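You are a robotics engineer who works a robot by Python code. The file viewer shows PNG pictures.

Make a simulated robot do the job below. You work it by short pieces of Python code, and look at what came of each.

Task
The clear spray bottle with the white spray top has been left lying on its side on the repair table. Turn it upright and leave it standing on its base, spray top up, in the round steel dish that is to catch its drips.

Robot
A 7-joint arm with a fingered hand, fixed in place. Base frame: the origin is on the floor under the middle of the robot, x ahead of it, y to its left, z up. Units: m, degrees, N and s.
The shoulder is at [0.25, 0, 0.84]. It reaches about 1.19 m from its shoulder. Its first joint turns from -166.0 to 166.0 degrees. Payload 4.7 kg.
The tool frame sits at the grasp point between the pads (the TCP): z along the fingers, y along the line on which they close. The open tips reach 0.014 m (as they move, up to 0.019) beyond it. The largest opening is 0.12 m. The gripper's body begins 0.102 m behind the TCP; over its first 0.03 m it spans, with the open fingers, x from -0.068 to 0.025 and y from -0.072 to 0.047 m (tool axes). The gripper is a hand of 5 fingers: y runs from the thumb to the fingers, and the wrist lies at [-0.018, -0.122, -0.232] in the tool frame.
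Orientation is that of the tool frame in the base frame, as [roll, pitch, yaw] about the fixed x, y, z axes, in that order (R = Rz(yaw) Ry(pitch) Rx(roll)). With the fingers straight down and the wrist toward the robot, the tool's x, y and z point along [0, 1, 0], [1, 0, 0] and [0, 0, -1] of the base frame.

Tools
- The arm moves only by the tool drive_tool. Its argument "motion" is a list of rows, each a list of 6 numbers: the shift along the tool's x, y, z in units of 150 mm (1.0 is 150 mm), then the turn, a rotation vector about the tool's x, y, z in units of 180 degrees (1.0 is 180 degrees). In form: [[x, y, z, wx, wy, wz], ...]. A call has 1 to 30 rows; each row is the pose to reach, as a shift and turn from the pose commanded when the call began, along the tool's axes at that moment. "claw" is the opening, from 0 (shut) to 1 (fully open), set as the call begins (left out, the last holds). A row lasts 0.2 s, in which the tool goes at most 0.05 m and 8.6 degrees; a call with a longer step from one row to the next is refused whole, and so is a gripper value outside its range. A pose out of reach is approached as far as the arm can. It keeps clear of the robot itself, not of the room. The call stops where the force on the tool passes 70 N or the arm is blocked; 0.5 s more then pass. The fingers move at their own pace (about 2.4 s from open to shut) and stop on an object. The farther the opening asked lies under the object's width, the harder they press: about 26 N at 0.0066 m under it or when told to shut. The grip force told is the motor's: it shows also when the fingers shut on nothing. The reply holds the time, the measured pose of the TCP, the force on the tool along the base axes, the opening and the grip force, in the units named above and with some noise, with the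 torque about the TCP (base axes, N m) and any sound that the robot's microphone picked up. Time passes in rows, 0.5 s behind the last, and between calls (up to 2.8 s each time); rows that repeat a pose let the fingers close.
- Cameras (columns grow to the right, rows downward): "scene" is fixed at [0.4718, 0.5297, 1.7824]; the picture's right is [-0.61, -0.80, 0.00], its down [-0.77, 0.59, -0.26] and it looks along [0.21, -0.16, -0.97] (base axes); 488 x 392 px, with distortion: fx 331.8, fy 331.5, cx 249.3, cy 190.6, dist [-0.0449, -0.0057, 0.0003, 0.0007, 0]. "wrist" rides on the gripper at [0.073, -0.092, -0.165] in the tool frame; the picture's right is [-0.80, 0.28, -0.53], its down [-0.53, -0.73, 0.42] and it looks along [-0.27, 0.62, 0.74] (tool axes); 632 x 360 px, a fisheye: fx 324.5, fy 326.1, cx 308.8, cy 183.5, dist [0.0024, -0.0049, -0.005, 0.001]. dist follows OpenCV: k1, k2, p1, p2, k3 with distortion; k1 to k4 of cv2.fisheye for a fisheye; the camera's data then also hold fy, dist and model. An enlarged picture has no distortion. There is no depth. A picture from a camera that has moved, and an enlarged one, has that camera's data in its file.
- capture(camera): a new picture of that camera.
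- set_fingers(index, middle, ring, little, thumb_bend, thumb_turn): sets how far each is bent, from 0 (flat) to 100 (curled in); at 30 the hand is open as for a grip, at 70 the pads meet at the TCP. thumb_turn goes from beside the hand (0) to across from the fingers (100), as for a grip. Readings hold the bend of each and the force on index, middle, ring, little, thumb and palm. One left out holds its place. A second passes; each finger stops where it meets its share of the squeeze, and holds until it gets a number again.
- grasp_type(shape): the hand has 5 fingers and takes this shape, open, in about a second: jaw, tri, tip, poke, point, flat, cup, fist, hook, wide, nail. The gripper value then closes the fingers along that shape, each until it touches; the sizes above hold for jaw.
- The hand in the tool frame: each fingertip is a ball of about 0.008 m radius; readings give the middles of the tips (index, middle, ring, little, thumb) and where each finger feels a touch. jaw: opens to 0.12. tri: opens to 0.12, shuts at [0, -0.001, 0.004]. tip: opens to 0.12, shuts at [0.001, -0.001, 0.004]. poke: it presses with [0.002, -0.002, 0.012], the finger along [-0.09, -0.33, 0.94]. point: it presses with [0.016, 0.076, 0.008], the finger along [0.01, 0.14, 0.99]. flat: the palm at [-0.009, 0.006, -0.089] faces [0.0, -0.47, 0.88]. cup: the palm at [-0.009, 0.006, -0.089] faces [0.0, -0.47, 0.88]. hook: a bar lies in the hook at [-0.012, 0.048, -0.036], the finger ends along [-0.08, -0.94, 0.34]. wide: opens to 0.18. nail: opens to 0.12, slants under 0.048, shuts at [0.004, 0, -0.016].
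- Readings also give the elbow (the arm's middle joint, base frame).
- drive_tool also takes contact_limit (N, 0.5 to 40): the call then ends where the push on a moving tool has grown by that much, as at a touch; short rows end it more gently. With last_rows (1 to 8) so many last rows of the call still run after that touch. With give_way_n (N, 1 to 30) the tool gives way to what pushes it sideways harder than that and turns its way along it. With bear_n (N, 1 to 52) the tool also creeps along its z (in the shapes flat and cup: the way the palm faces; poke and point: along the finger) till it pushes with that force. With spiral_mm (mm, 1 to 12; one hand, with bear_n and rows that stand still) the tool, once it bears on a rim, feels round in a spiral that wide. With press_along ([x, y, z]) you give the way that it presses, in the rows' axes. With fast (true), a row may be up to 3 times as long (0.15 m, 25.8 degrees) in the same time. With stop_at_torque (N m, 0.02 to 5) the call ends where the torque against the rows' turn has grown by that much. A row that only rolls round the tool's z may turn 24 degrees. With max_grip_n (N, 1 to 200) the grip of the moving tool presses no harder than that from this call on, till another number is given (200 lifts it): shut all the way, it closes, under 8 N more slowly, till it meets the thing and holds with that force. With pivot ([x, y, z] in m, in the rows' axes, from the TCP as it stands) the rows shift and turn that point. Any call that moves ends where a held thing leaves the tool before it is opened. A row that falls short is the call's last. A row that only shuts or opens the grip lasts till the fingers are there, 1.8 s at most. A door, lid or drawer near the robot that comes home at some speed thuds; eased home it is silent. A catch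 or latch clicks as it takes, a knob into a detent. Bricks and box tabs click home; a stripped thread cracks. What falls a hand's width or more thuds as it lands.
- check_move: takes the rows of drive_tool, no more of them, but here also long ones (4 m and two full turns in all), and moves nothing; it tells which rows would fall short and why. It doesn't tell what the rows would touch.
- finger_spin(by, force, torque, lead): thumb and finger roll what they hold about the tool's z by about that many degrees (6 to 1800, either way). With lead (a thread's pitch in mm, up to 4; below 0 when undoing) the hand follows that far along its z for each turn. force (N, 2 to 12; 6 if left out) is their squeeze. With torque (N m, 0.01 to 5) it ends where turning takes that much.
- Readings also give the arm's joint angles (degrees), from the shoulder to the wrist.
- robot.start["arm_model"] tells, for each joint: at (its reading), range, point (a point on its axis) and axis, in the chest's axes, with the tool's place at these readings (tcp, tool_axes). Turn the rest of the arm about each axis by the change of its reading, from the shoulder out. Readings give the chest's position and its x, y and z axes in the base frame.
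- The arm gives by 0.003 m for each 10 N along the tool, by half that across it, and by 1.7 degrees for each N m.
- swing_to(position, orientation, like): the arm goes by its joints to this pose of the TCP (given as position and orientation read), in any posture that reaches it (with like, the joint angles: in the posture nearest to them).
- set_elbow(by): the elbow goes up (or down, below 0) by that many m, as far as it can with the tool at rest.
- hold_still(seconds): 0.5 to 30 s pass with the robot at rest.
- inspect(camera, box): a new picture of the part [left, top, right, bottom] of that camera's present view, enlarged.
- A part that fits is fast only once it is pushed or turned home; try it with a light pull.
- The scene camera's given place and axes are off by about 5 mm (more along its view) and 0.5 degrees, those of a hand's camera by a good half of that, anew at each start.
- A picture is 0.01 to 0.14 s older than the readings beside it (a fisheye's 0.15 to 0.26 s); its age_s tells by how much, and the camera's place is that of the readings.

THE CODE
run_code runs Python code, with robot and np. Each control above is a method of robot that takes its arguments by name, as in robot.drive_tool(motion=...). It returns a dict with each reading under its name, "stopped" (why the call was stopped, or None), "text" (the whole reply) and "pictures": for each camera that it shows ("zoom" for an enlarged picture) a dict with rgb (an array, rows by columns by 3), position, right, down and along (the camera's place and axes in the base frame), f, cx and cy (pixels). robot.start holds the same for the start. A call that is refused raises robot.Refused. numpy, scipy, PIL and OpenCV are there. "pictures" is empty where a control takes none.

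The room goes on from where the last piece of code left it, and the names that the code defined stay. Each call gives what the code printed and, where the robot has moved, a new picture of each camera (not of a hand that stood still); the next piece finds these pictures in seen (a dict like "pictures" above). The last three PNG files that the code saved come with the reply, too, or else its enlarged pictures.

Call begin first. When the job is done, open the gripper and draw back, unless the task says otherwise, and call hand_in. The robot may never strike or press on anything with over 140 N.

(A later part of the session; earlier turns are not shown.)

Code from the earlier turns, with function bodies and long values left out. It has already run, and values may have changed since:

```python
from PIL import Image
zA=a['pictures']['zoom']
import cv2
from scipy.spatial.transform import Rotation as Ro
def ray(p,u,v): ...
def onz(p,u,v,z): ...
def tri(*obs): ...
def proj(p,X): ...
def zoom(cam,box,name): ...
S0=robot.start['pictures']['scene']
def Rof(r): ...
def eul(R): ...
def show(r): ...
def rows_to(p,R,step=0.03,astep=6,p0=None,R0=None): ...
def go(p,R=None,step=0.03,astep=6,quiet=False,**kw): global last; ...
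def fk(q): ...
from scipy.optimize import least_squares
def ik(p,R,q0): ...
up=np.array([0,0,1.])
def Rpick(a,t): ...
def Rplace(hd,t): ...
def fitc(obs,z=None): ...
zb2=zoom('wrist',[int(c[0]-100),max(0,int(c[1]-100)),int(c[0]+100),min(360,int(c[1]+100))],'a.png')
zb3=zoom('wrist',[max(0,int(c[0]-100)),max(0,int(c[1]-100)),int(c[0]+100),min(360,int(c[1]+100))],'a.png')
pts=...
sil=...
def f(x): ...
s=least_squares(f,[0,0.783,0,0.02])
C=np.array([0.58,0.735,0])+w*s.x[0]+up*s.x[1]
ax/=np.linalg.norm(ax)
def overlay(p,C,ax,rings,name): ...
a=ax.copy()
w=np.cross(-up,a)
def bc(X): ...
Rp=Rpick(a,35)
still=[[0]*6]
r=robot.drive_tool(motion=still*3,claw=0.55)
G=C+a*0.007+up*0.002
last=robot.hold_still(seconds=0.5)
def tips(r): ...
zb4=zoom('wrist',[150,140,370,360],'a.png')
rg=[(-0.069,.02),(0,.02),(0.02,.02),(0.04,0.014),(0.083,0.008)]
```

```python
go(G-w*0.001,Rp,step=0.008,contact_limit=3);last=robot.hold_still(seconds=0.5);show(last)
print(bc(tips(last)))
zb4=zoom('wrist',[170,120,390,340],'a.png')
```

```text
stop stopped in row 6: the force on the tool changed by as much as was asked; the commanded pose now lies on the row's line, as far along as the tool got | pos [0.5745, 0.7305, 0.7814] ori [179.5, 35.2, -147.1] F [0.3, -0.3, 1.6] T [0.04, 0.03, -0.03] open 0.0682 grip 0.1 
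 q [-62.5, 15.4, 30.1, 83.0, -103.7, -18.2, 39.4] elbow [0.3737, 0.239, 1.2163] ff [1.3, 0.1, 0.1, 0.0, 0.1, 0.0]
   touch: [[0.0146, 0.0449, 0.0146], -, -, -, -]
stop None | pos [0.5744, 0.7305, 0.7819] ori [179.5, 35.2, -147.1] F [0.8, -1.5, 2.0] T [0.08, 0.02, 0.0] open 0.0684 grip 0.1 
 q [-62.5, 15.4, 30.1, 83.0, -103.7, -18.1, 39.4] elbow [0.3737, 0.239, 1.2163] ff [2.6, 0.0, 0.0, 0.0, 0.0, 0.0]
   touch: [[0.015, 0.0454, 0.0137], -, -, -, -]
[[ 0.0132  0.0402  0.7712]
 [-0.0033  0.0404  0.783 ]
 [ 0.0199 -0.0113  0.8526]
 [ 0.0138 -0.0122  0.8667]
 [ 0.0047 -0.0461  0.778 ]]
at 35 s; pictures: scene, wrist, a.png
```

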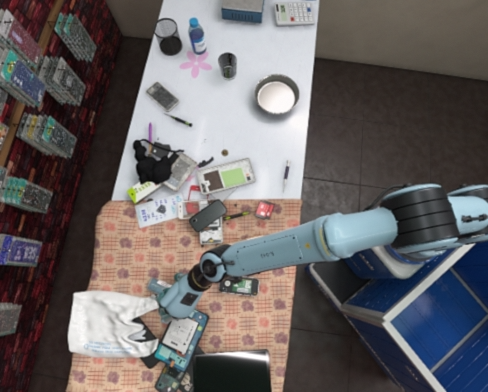

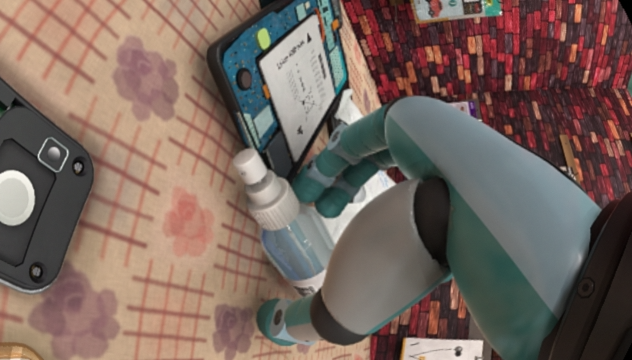

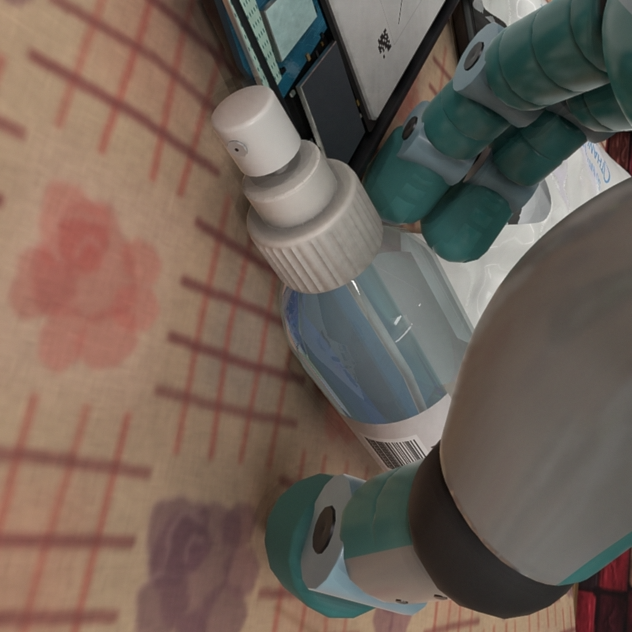

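```python
G=C+a*0.006;G[2]=0.7838
go(G,Rp,step=0.004);last=robot.hold_still(seconds=0.5);show(last)
print(bc(tips(last)))
zb5=zoom('wrist',[170,120,390,340],'a.png')
overlay(zb5,C,a,rg,'a.png');overlay(zb5,C+up*0.005,a,rg,'b.png')
print(proj(zb5,tips(last)))
print(tri((zb4,243,111),(zb2,262,150),(zb3,207,251)),tri((zb4,384,42),(zb2,405,94),(zb3,394,158)))
```

```text
stop None | pos [0.574, 0.7318, 0.7819] ori [-179.6, 34.9, -147.1] F [0.4, 0.8, -0.1] T [-0.06, 0.0, 0.0] open 0.069 grip 0.0 
 q [-62.8, 16.5, 28.0, 83.9, -106.2, -17.5, 42.3] elbow [0.3713, 0.2391, 1.2156] ff [0.0, 0.1, 0.0, 0.0, 0.1, 0.2]
stop None | pos [0.5749, 0.7325, 0.7821] ori [-179.6, 34.9, -147.1] F [0.0, -0.3, -1.1] T [-0.02, -0.01, 0.0] open 0.0685 grip 0.1 
 q [-62.8, 16.6, 27.8, 83.9, -106.4, -17.5, 42.5] elbow [0.374, 0.2392, 1.2174] ff [0.0, 0.0, 0.0, 0.0, 0.0, 0.0]
[[ 0.0112  0.0428  0.7723]
 [-0.0052  0.0418  0.7826]
 [ 0.0181 -0.0089  0.853 ]
 [ 0.012  -0.0097  0.867 ]
 [ 0.0036 -0.0447  0.7788]]
[[405.8369 198.9306]
 [457.8069 238.8891]
 [699.495  373.5569]
 [784.1586 400.0487]
 [329.1993 532.7579]]
(array([0.5081, 0.691 , 0.7787]), [0.00099344055319194, 0.001173378224690407, 0.000789939604526599]) (array([0.502 , 0.7626, 0.773 ]), [0.0009067572046596844, 0.0012388468550858375, 0.0005421213312165067])
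at 37 s; pictures: scene, wrist, a.png, b.png
```

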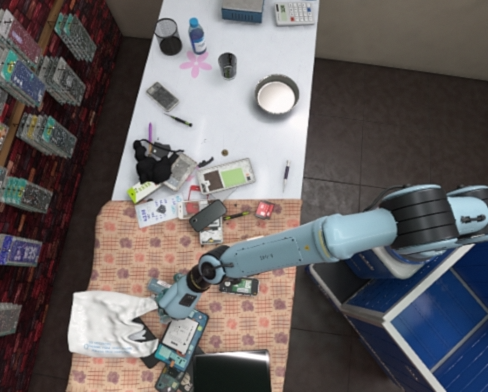

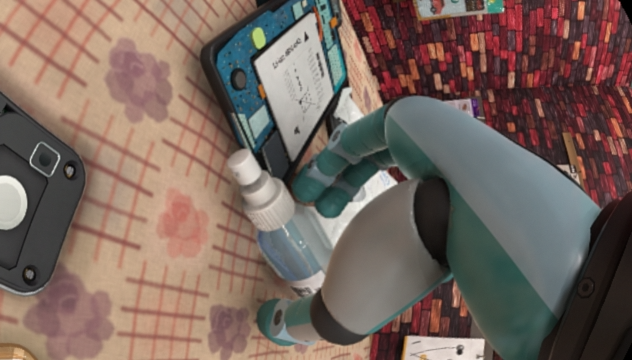

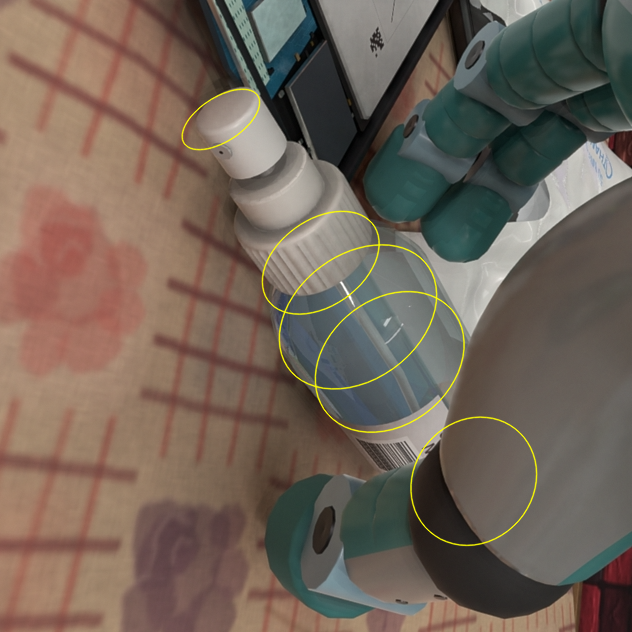

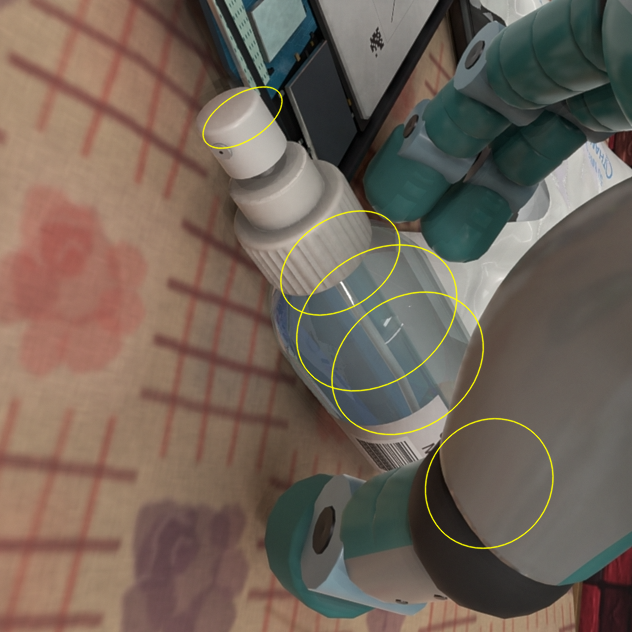

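```python
last=robot.drive_tool(motion=still*12,claw=0.0,max_grip_n=15);show(last);print(last['bend'],last['fingertips'])
print(bc(tips(last)))
zb6=zoom('wrist',[170,120,390,340],'a.png')
```

```text
stop None | pos [0.575, 0.7325, 0.7821] ori [-179.7, 34.9, -147.2] F [0.1, 0.0, 0.2] T [0.03, -0.04, 0.03] open 0.0324 grip 15.0 
 q [-62.8, 16.6, 27.9, 83.8, -106.3, -17.5, 42.4] elbow [0.374, 0.2392, 1.2174] ff [6.4, 8.2, 0.1, 0.0, 13.8, 0.0]
   touch: [[0.0098, 0.0175, 0.0017], [-0.0101, 0.0181, 0.0058], -, -, [-0.0013, -0.0211, 0.0017]]
[60.0, 60.0, 100.0, 100.0, 58.0, 100.0] [[0.011, 0.0227, 0.0039], [-0.0119, 0.0237, 0.0053], [-0.0297, -0.0045, -0.0765], [-0.0441, -0.006, -0.0839], [0.0005, -0.0279, 0.0028]]
[[ 0.0122  0.0224  0.7725]
 [-0.0074  0.0233  0.7845]
 [ 0.025  -0.0044  0.8619]
 [ 0.0174 -0.0059  0.8762]
 [ 0.0045 -0.0283  0.7796]]
at 40 s; pictures: scene, wrist, a.png
```

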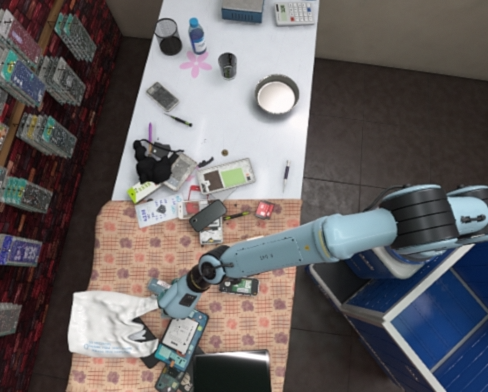

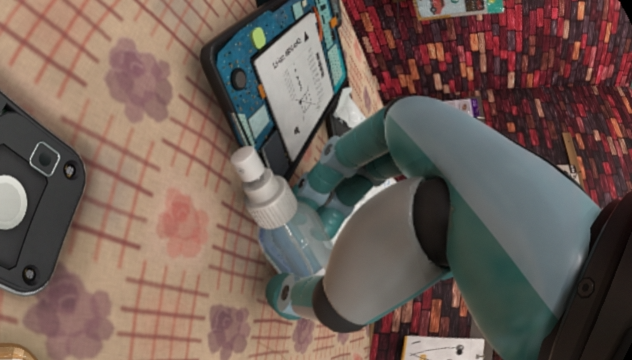

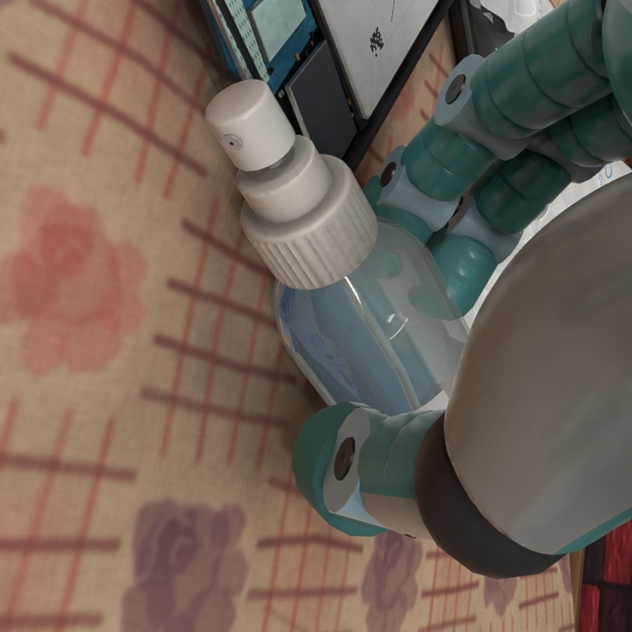

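```python
p=np.array(last['position'])
go(p+up*0.012-w*0.008,Rp,step=0.004)
go(p+up*0.07-w*0.012,Rp,step=0.01)
last=robot.hold_still(seconds=1);show(last)
zb7=zoom('wrist',[170,120,390,340],'a.png')
zs=zoom('scene',[130,255,220,330],'b.png')
```

```text
stop None | pos [0.5774, 0.7263, 0.7954] ori [-179.7, 34.9, -146.6] F [-0.4, -0.1, -0.4] T [-0.02, -0.02, 0.03] open 0.0324 grip 14.7 
 q [-62.2, 16.1, 26.2, 85.2, -108.5, -18.7, 43.9] elbow [0.3749, 0.2307, 1.227] ff [6.4, 7.5, 0.1, 0.0, 13.9, 0.0]
   touch: [[0.0098, 0.018, 0.0024], [-0.0104, 0.0186, 0.006], -, -, [-0.0011, -0.0215, 0.0018]]
stop None | pos [0.5828, 0.722, 0.853] ori [179.5, 35.3, -147.4] F [0.2, -0.5, 0.4] T [0.0, 0.0, -0.02] open 0.0324 grip 15.3 
 q [-61.6, 16.3, 18.3, 88.1, -118.5, -20.6, 54.6] elbow [0.3629, 0.2128, 1.2502] ff [6.3, 7.6, 0.0, 0.0, 13.8, 0.1]
   touch: [[0.0102, 0.0168, 0.0018], [-0.0102, 0.0173, 0.006], -, -, [-0.0013, -0.0207, 0.0012]]
stop None | pos [0.5827, 0.722, 0.853] ori [179.7, 35.3, -147.3] F [0.9, 0.6, 0.3] T [0.01, 0.01, 0.02] open 0.0324 grip 15.1 
 q [-61.6, 16.4, 18.3, 88.1, -118.5, -20.7, 54.7] elbow [0.3629, 0.2128, 1.2502] ff [6.4, 7.6, 0.0, 0.0, 13.8, 0.0]
   touch: [[0.011, 0.0172, 0.002], [-0.0101, 0.0174, 0.0058], -, -, [-0.0006, -0.021, 0.0022]]
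at 44 s; pictures: scene, wrist, a.png, b.png
```

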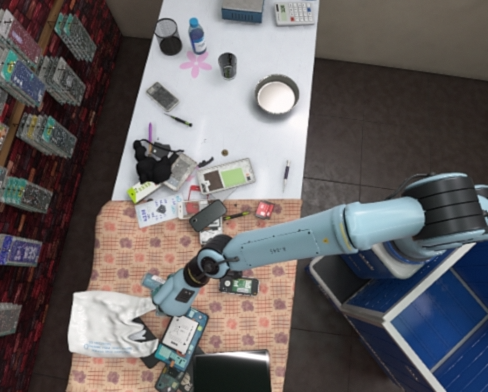

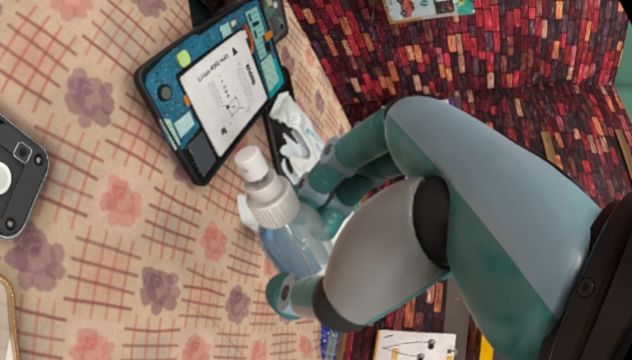

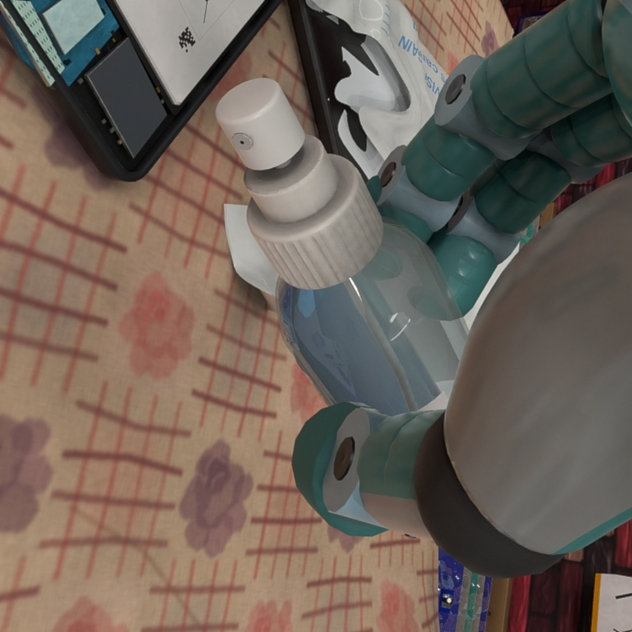

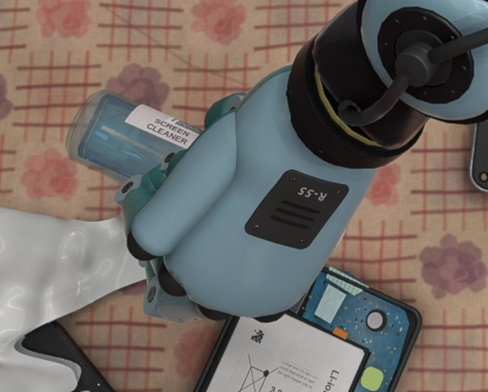

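```python
go([0.60,0.68,0.98],Rp,step=0.02)
from scipy.spatial.transform import Slerp
def sim(p1,R1,n=10):
    p0=np.array(last['position']);R0=Rof(last);q=np.array(last['joint angles']);sl=Slerp([0,1],Ro.from_matrix([R0,R1]))
    print('angle',np.degrees(Ro.from_matrix(R0.T@R1).magnitude()))
    for k in range(1,n+1):
        R=sl(k/n).as_matrix();q,e=ik(p0+(np.array(p1)-p0)*k/n,R,q);print(k,q.round(0),round(e,1),'bottle axis',(R@Rp.T@a).round(2),'wrist',fk(q)[2][5].round(2))
for hd in (70,90): sim([0.85,0.2,0.98],Rplace(hd,35))
```

```text
stop None | pos [0.599, 0.6793, 0.978] ori [179.8, 34.9, -147.1] F [-0.3, 0.4, -0.7] T [0.01, 0.0, 0.0] open 0.0322 grip 14.9 
 q [-58.1, 13.0, 8.0, 89.5, -136.8, -31.1, 73.2] elbow [0.3459, 0.1544, 1.2891] ff [6.2, 8.2, 0.0, 0.1, 13.8, 0.1]
   touch: [[0.0096, 0.017, 0.0031], [-0.0098, 0.0184, 0.0066], -, -, [-0.0017, -0.0212, 0.002]]
angle 153.94272935466333
1 [ -53.    7.   12.   95. -120.  -28.   68.] 0.0 bottle axis [-0.92 -0.39  0.08] wrist [0.59 0.45 1.16]
2 [ -47.    1.   18.   99. -103.  -27.   62.] 0.0 bottle axis [-0.96 -0.23  0.19] wrist [0.61 0.38 1.15]
3 [-42.  -5.  22. 102. -88. -28.  60.] 0.0 bottle axis [-0.95 -0.08  0.31] wrist [0.62 0.33 1.13]
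4 [-36.  -9.  25. 105. -77. -29.  60.] 0.0 bottle axis [-0.89  0.04  0.45] wrist [0.62 0.27 1.11]
5 [-31. -11.  27. 108. -69. -30.  64.] 0.0 bottle axis [-0.79  0.14  0.59] wrist [0.63 0.23 1.1 ]
6 [-26. -13.  27. 111. -63. -30.  71.] 0.0 bottle axis [-0.66  0.19  0.72] wrist [0.63 0.18 1.09]
7 [-21. -13.  26. 113. -59. -28.  80.] 0.0 bottle axis [-0.51  0.2   0.84] wrist [0.64 0.15 1.09]
8 [-16. -13.  24. 115. -58. -26.  91.] 0.0 bottle axis [-0.33  0.18  0.93] wrist [0.64 0.11 1.09]
9 [-12. -10.  20. 117. -60. -23. 105.] 0.0 bottle axis [-0.16  0.11  0.98] wrist [0.65 0.08 1.09]
10 [ -7.  -6.  13. 119. -68. -19. 125.] 0.0 bottle axis [ 0. -0.  1.] wrist [0.67 0.05 1.1 ]
angle 140.4282251461723
1 [ -53.    8.   11.   94. -124.  -31.   71.] 0.0 bottle axis [-0.91 -0.41  0.1 ] wrist [0.6  0.45 1.17]
2 [ -47.    4.   13.   98. -112.  -32.   69.] 0.0 bottle axis [-0.94 -0.27  0.22] wrist [0.62 0.39 1.16]
3 [ -40.    1.   15.  102. -102.  -33.   71.] 0.0 bottle axis [-0.92 -0.15  0.35] wrist [0.64 0.33 1.14]
4 [-34.  -1.  16. 105. -95. -36.  74.] 0.0 bottle axis [-0.87 -0.04  0.49] wrist [0.66 0.28 1.13]
5 [-28.  -3.  17. 107. -91. -38.  80.] 0.0 bottle axis [-0.78  0.05  0.63] wrist [0.67 0.22 1.12]
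6 [-22.  -3.  17. 110. -88. -40.  87.] 0.0 bottle axis [-0.65  0.1   0.75] wrist [0.69 0.17 1.11]
7 [-16.  -3.  16. 111. -87. -41.  97.] 0.0 bottle axis [-0.5   0.13  0.85] wrist [0.7  0.13 1.1 ]
8 [-10.  -2.  15. 112. -87. -41. 108.] 0.0 bottle axis [-0.34  0.12  0.93] wrist [0.71 0.08 1.1 ]
9 [ -5.  -1.  13. 113. -89. -41. 120.] 0.0 bottle axis [-0.17  0.07  0.98] wrist [0.72 0.04 1.1 ]
10 [  0.   1.  11. 112. -93. -41. 134.] 0.0 bottle axis [ 0. -0.  1.] wrist [ 0.73 -0.    1.1 ]
at 46 s; pictures: scene, wrist
```

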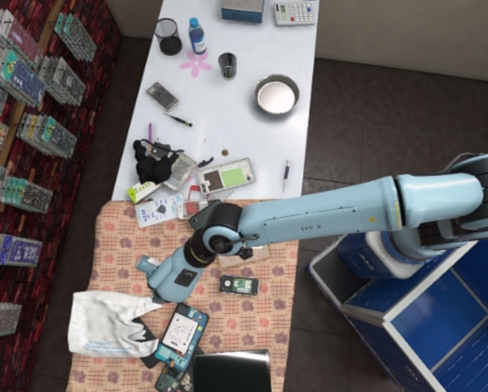

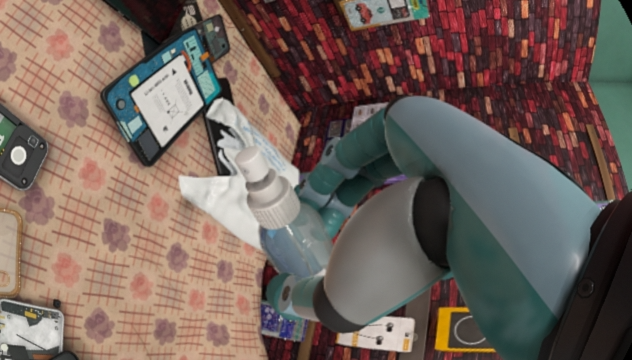

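```python
Rq=Rplace(85,35);p0=np.array(last['position']);p1=np.array([0.82,0.22,0.98])
Rm=Slerp([0,1],Ro.from_matrix([Rof(last),Rq]))(0.5).as_matrix()
r=go((p0+p1)/2,Rm,step=0.02,astep=3.5)
if not r['stopped'] and r['opening']>0.028:
    go(p1,Rq,step=0.02,astep=3.5)
last=robot.hold_still(seconds=1);show(last)
zb8=zoom('wrist',[170,120,390,340],'a.png')
c=proj(S0,last['position'])[0];print(c)
zs8=zoom('scene',[int(c[0]-45),int(c[1]-36),int(c[0]+45),int(c[1]+36)],'b.png')
```

```text
stop None | pos [0.7106, 0.4493, 0.9818] ori [150.7, -8.7, 153.8] F [0.6, -0.3, -1.1] T [0.02, 0.0, -0.01] open 0.0315 grip 15.1 
 q [-30.3, -5.0, 17.4, 109.6, -85.1, -34.1, 76.7] elbow [0.3137, 0.038, 1.3124] ff [5.7, 7.7, 0.0, 0.1, 13.1, 0.1]
   touch: [[0.008, 0.0169, 0.0029], [-0.0101, 0.0165, 0.0056], -, -, [-0.0005, -0.0217, 0.0015]]
stop None | pos [0.8203, 0.2197, 0.9788] ori [179.4, -55.1, 85.6] F [-0.2, 0.1, -0.9] T [0.0, -0.01, 0.02] open 0.0314 grip 15.5 
 q [-4.0, -3.4, 10.8, 119.2, -84.7, -33.8, 130.7] elbow [0.3103, 0.0052, 1.321] ff [5.6, 8.0, 0.0, 0.0, 13.1, 0.0]
   touch: [[0.0083, 0.0169, 0.0028], [-0.0095, 0.017, 0.0059], -, -, [-0.0003, -0.021, 0.0016]]
stop None | pos [0.8204, 0.2198, 0.9788] ori [-180.0, -55.3, 85.1] F [-0.5, 0.2, -0.6] T [-0.01, 0.01, 0.0] open 0.0314 grip 15.0 
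 q [-4.0, -3.3, 10.7, 119.1, -85.0, -33.9, 131.3] elbow [0.3103, 0.0052, 1.321] ff [5.7, 8.0, 0.0, 0.0, 13.0, 0.0]
   touch: [[0.0086, 0.017, 0.0032], [-0.0102, 0.0173, 0.006], -, -, [-0.0012, -0.0204, 0.0026]]
[262.2363 102.0584]
at 57 s; pictures: scene, wrist, a.png, b.png
```

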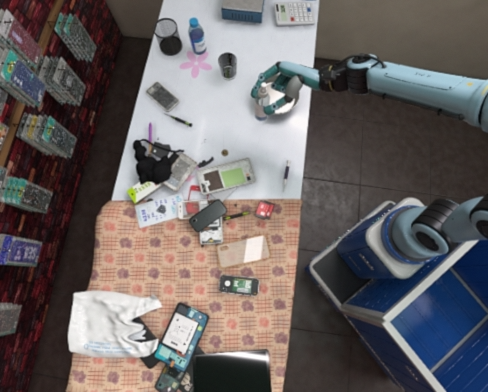

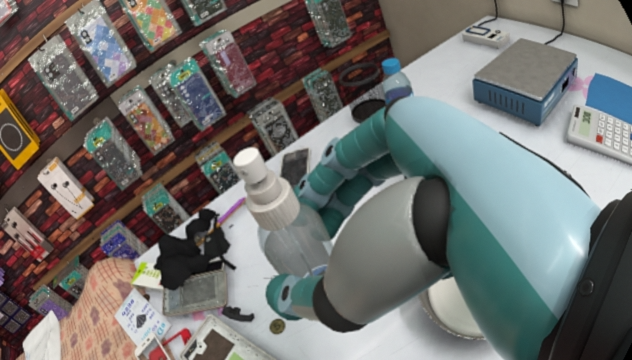

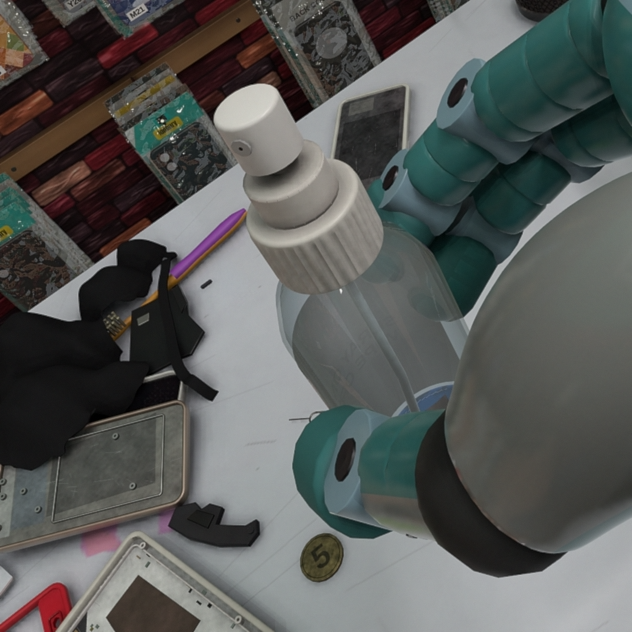

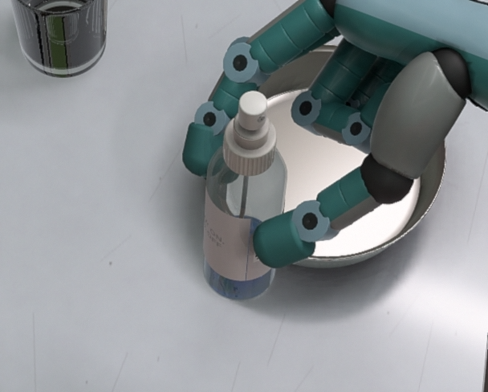

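```python
T=np.array(last['position'])
print('top',tri((zs8,253,103),(zb8,247,107)),T)
top=tri((zs8,253,103),(zb8,247,107))[0]
# relative offset of the top in tool frame, lying vs now
for nm,pp,uv in (('lying',zb5,(228,115)),('grasp',zb6,(238,105)),('now',zb8,(247,107))):
    o,d=ray(pp,*uv);Rc=np.stack([pp['right'],pp['down'],pp['along']]);print(nm,Rc@d,pp['f'])
Cb=np.array([top[0],top[1],top[2]-0.083])
overlay(zs8,Cb,up,rg,'a.png');overlay(zb8,Cb,up,rg,'b.png')
im=Image.open('a.png').crop((150,60,350,330)).resize((600,810),Image.LANCZOS);im.save('a.png')
```

```text
top (array([0.8199, 0.2191, 1.0583]), [0.0021231188018737035, 0.002123118801873912]) [0.8204 0.2198 0.9788]
lying [-0.2127 -0.0705  0.9746] 813.9
grasp [-0.201  -0.0826  0.9761] 813.9
now [-0.1906 -0.0804  0.9784] 813.9
at 57 s; pictures: b.png, a.png
```

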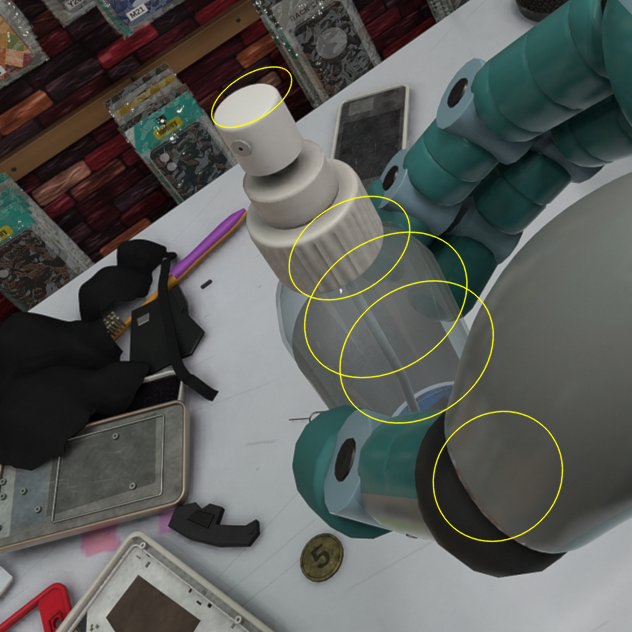

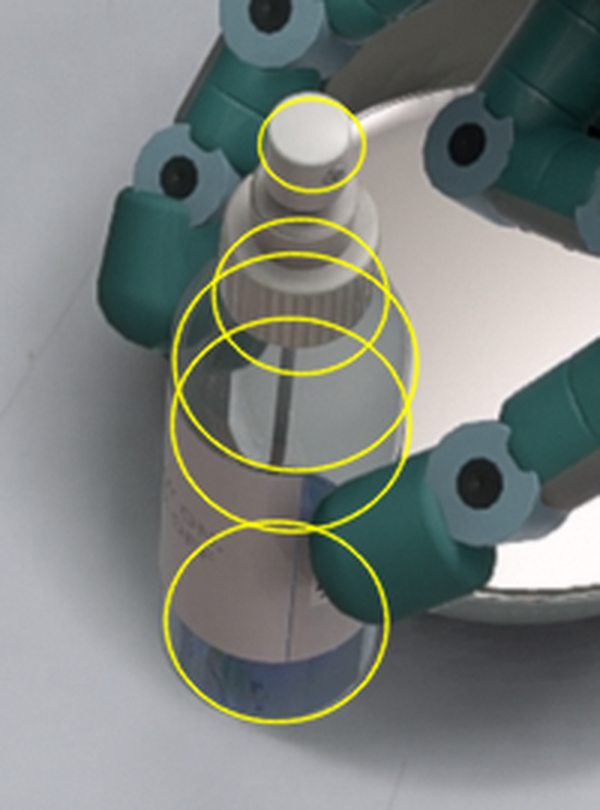

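```python
h=np.array([np.cos(np.radians(85)),np.sin(np.radians(85)),0]);yy=Rq[:,1]
ab=up+np.radians(0.9)*yy-np.radians(1.3)*h;ab/=np.linalg.norm(ab)
Rq2=Ro.from_rotvec(np.cross(ab,up)).as_matrix()@Rq
D=np.array([0.892,0.098,0])
go(D+up*0.95,Rq2,step=0.015)
go(D+up*0.885,Rq2,step=0.012,contact_limit=3)
last=robot.hold_still(seconds=1);show(last)
zs9=zoom('scene',[235,55,325,127],'b.png')
zb9=zoom('wrist',[170,120,410,360],'a.png')
```

```text
stop None | pos [0.8917, 0.0994, 0.9488] ori [178.5, -53.5, 86.2] F [-0.1, 0.0, -0.1] T [-0.01, 0.04, -0.02] open 0.0318 grip 14.8 
 q [9.8, 6.6, 10.6, 110.7, -92.3, -43.7, 128.3] elbow [0.387, -0.0251, 1.303] ff [6.2, 7.6, 0.0, 0.1, 13.5, 0.0]
   touch: [[0.0093, 0.0175, 0.0017], [-0.0085, 0.0174, 0.006], -, -, [-0.0015, -0.0214, 0.0024]]
stop None | pos [0.8928, 0.0972, 0.8859] ori [178.5, -53.5, 86.1] F [-0.6, -0.7, -1.1] T [0.0, -0.01, -0.02] open 0.0318 grip 15.2 
 q [9.9, 8.8, 15.1, 111.6, -84.4, -44.0, 117.2] elbow [0.4228, -0.0303, 1.2853] ff [6.2, 7.6, 0.0, 0.0, 13.5, 0.0]
   touch: [[0.01, 0.0168, 0.0015], [-0.0084, 0.0174, 0.0067], -, -, [-0.0018, -0.0213, 0.0024]]
stop None | pos [0.8928, 0.0971, 0.8859] ori [178.5, -53.5, 86.1] F [-0.3, -0.2, -0.8] T [-0.03, 0.03, -0.01] open 0.0318 grip 14.6 
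 q [9.9, 8.8, 15.1, 111.6, -84.3, -44.0, 117.2] elbow [0.4228, -0.0303, 1.2853] ff [6.2, 7.6, 0.1, 0.0, 13.5, 0.0]
   touch: [[0.0104, 0.0165, 0.0019], [-0.0087, 0.0172, 0.0062], -, -, [-0.0014, -0.0208, 0.0016]]
at 63 s; pictures: scene, wrist, b.png, a.png
```

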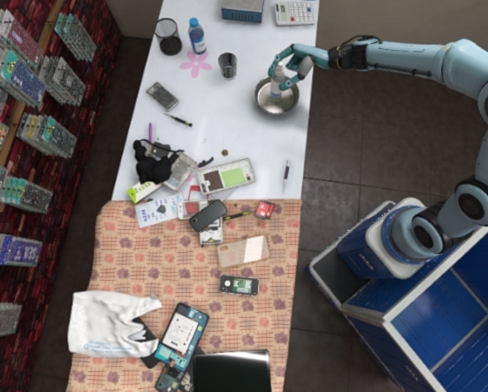

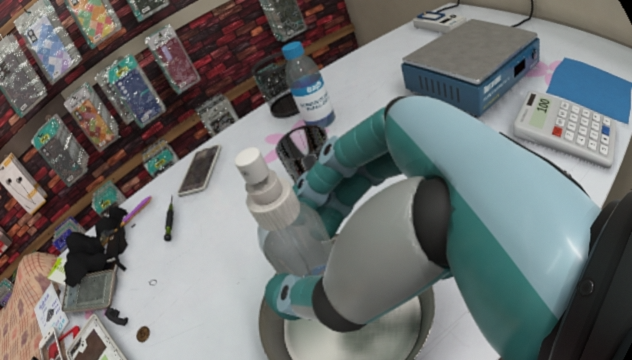

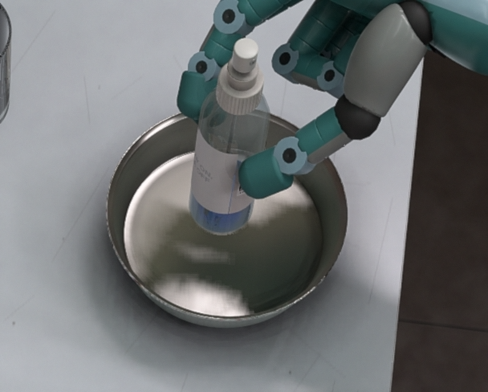

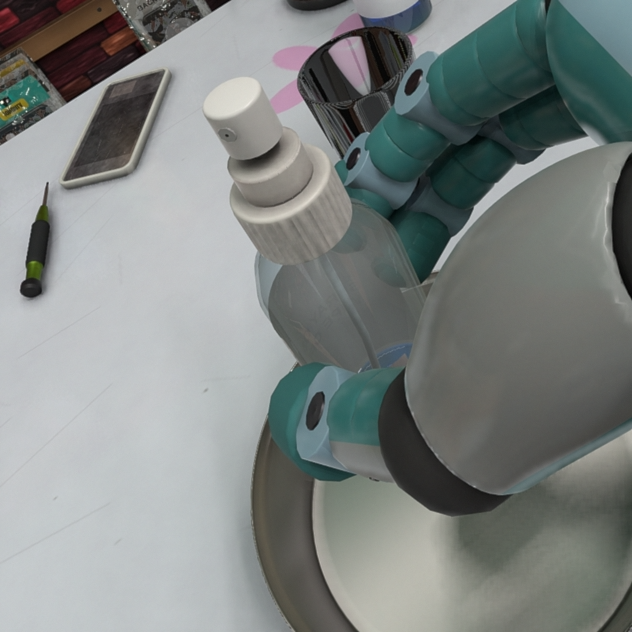

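```python
r=go(D+up*0.852,Rq2,step=0.006,contact_limit=3)
if not r['stopped']: r=go(D+up*0.828,Rq2,step=0.0015,contact_limit=2.5)
last=robot.hold_still(seconds=1);show(last)
zs10=zoom('scene',[235,55,325,127],'b.png')
zb10=zoom('wrist',[170,120,410,360],'a.png')
```

```text
stop None | pos [0.8906, 0.0994, 0.8518] ori [178.0, -53.9, 86.5] F [-0.8, -0.4, -0.8] T [-0.01, -0.01, 0.01] open 0.0318 grip 14.8 
 q [10.0, 10.3, 17.8, 111.7, -79.7, -45.0, 111.0] elbow [0.4414, -0.0336, 1.2764] ff [6.2, 7.5, 0.1, 0.0, 13.4, 0.0]
   touch: [[0.0106, 0.0168, 0.0014], [-0.0085, 0.0169, 0.0062], -, -, [-0.0015, -0.0211, 0.0017]]
stop stopped in row 5: the force on the tool changed by as much as was asked; the commanded pose now lies on the row's line, as far along as the tool got | pos [0.8917, 0.0965, 0.8487] ori [177.8, -53.9, 86.7] F [0.5, 0.7, 2.0] T [0.0, -0.07, 0.0] open 0.0311 grip 15.2 
 q [10.1, 10.5, 18.0, 111.6, -79.3, -45.1, 110.3] elbow [0.4472, -0.0349, 1.2735] ff [7.0, 7.1, 0.1, 0.1, 12.8, 0.0]
   touch: [[0.0097, 0.0175, 0.0031], [-0.0103, 0.0171, 0.0059], -, -, [0.0002, -0.0208, 0.0018]]
stop None | pos [0.8915, 0.0965, 0.8488] ori [177.8, -53.9, 86.7] F [0.1, 1.0, 2.6] T [0.0, -0.05, -0.08] open 0.0311 grip 14.3 
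 q [10.1, 10.5, 18.0, 111.6, -79.3, -45.1, 110.3] elbow [0.4472, -0.0349, 1.2735] ff [6.8, 7.1, 0.1, 0.0, 12.9, 0.1]
   touch: [[0.009, 0.0171, 0.0033], [-0.0101, 0.0166, 0.0056], -, -, [-0.0002, -0.0209, 0.002]]
at 68 s; pictures: scene, wrist, b.png, a.png
```

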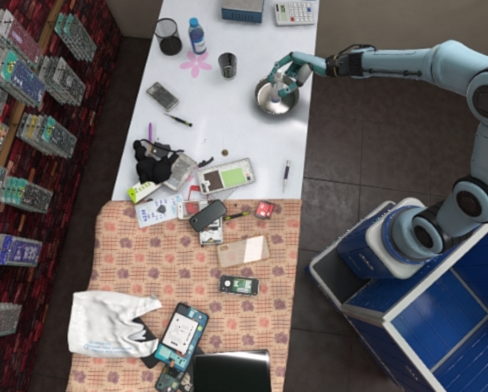

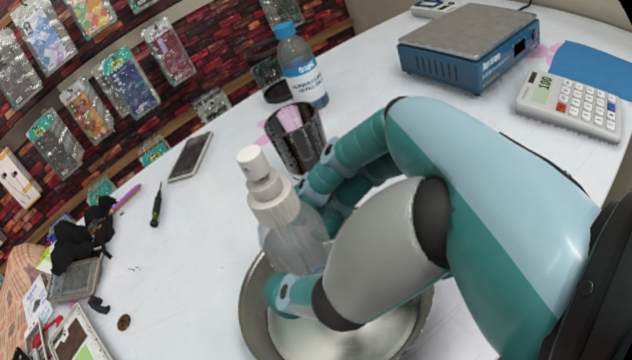

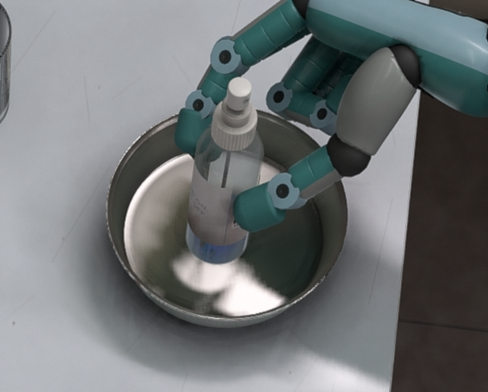

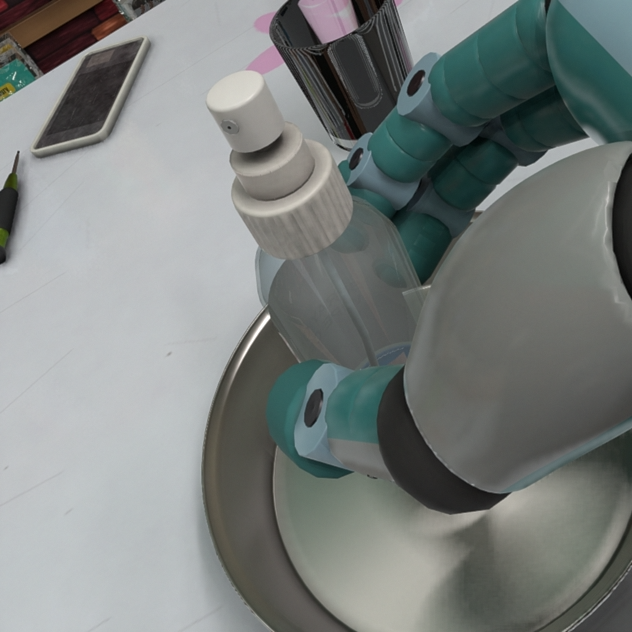

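```python
top=onz(zs10,240,88,0.925);base=onz(zs10,217,238,0.775);print(top,base)
last=robot.drive_tool(motion=still*5,claw=0.0,max_grip_n=4);show(last)
zs11=zoom('scene',[255,62,300,110],'b.png')
overlay(zs11,np.array([base[0],base[1],0.775+0.069]),up,[rg[0],rg[2],rg[4]],'b.png')
```

```text
[0.8954 0.0938 0.925 ] [0.8929 0.0976 0.775 ]
stop None | pos [0.8914, 0.0965, 0.8488] ori [177.9, -54.0, 86.5] F [-1.6, -0.1, 2.9] T [-0.02, 0.02, 0.01] open 0.0316 grip 4.6 
 q [10.1, 10.5, 18.0, 111.6, -79.4, -45.1, 110.5] elbow [0.4472, -0.0349, 1.2735] ff [1.5, 3.1, 0.1, 0.0, 4.9, 0.1]
   touch: [[0.0092, 0.0169, 0.0027], [-0.0089, 0.0175, 0.0075], -, -, [-0.0015, -0.0205, 0.0026]]
at 69 s; pictures: scene, wrist, b.png
```

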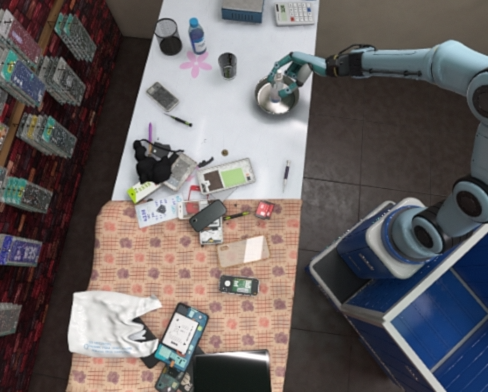

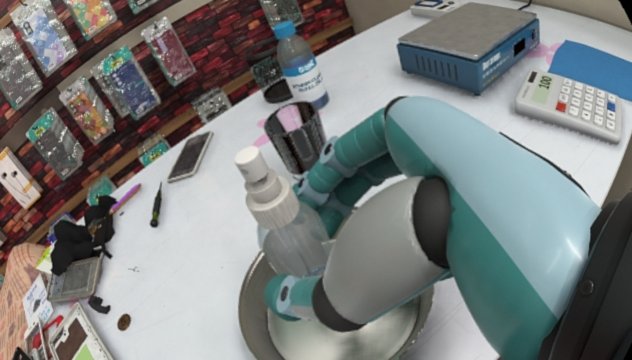

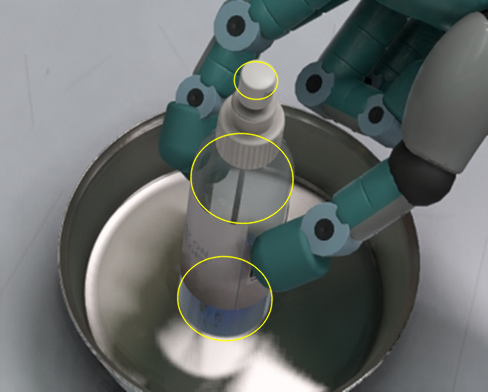

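```python
last=robot.drive_tool(motion=still*4,claw=0.36);show(last)
last=robot.drive_tool(motion=still*5,claw=0.6);show(last);print(last['bend'])
zs11=zoom('scene',[255,62,300,110],'b.png')
```

```text
stop None | pos [0.8915, 0.0966, 0.8482] ori [177.9, -54.0, 86.5] F [-0.4, 0.0, -0.2] T [-0.03, 0.01, 0.0] open 0.0434 grip 0.1 
 q [10.1, 10.5, 18.0, 111.6, -79.3, -45.1, 110.4] elbow [0.4472, -0.0349, 1.2735] ff [0.0, 0.0, 0.0, 0.0, 0.1, 0.0]
stop None | pos [0.8915, 0.0966, 0.8482] ori [177.9, -54.0, 86.5] F [-0.7, 1.1, 0.3] T [0.0, 0.0, 0.02] open 0.0696 grip 0.1 
 q [10.1, 10.5, 18.0, 111.6, -79.3, -45.1, 110.4] elbow [0.4472, -0.0349, 1.2735] ff [0.0, 0.0, 0.1, 0.0, 0.0, 0.0]
[46.0, 46.0, 95.0, 96.0, 48.0, 100.0]
at 73 s; pictures: scene, wrist, b.png
```

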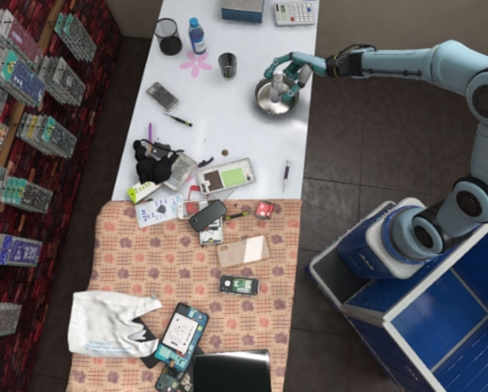

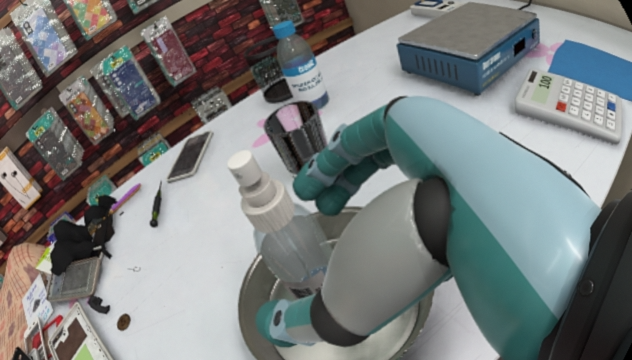

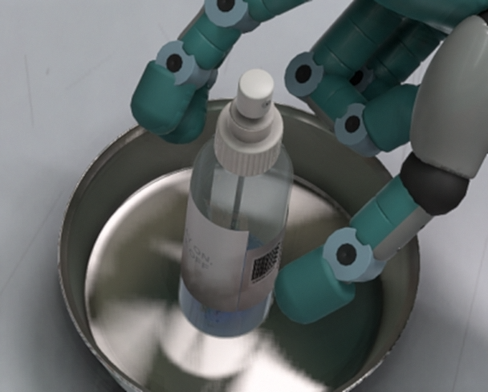

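```python
p=np.array(last['position']);R=Rof(last)
r=go(p-R[:,2]*0.08,R,step=0.008,contact_limit=3)
if not r['stopped']:
    go(p-R[:,2]*0.08-h*0.08+up*0.10+np.array([-0.06,0,0]),R,step=0.02)
    last=robot.drive_tool(motion=still*3,claw=1.0,max_grip_n=200)
last=robot.hold_still(seconds=3);show(last)
zs12=zoom('scene',[245,58,310,122],'a.png')
Wf=robot.capture(camera='wrist')['pictures']['wrist'];c=proj(Wf,[0.893,0.097,0.83])[0];print(c)
zb12=zoom('wrist',[int(c[0]-90),int(min(c[1]-90,180)),int(c[0]+90),int(min(c[1]+90,360))],'b.png')
zC2=zoom('scene',[60,160,320,390],'c.png')
```

```text
stop None | pos [0.8851, 0.0348, 0.8956] ori [177.9, -54.0, 86.5] F [0.3, -0.2, -0.1] T [0.04, 0.01, -0.01] open 0.0696 grip 0.0 
 q [17.2, 9.6, 14.0, 110.7, -90.4, -49.4, 119.0] elbow [0.4204, -0.0533, 1.2871] ff [0.0, 0.0, 0.0, 0.1, 0.0, 0.1]
stop None | pos [0.8208, -0.0475, 0.9957] ori [177.9, -53.8, 86.5] F [0.3, 0.1, 0.1] T [-0.02, -0.02, -0.02] open 0.0696 grip 0.0 
 q [28.6, 2.9, 8.3, 111.7, -104.7, -59.7, 131.3] elbow [0.3376, -0.0459, 1.3125] ff [0.0, 0.1, 0.0, 0.0, 0.1, 0.0]
stop None | pos [0.8209, -0.0476, 0.9956] ori [178.0, -53.8, 86.5] F [-0.5, 0.5, -0.5] T [0.02, -0.03, 0.0] open 0.1146 grip 0.1 
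 q [28.6, 2.9, 8.2, 111.7, -104.8, -59.8, 131.3] elbow [0.3378, -0.0497, 1.3134] ff [0.1, 0.0, 0.0, 0.0, 0.0, 0.1]
[260.2279 274.3446]
at 84 s; pictures: scene, wrist, a.png, b.png, c.png
```

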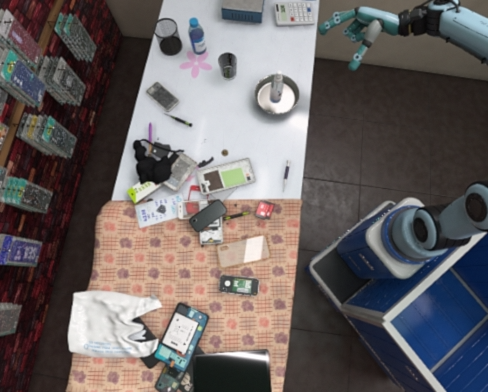

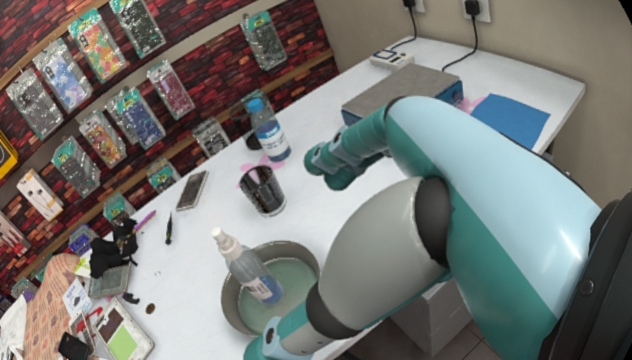

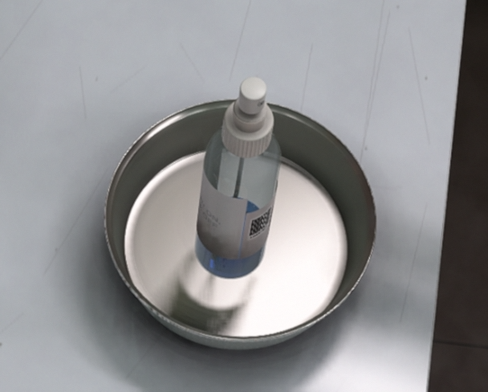

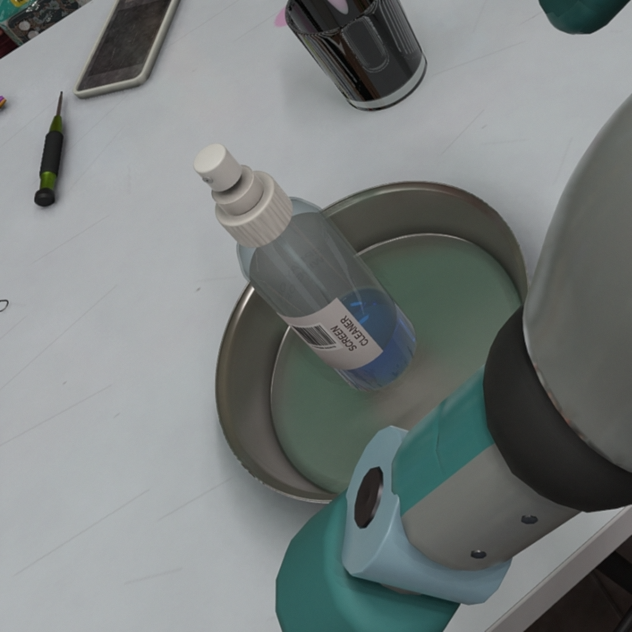

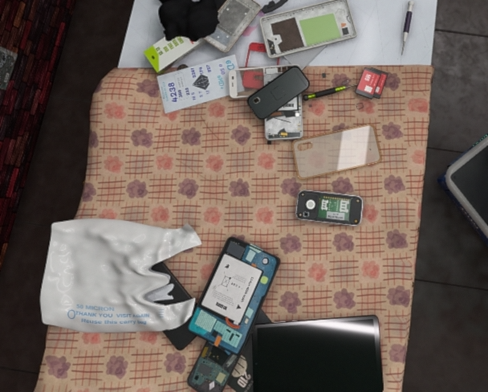

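Request:
hand_in()

```text
Handed in.
```

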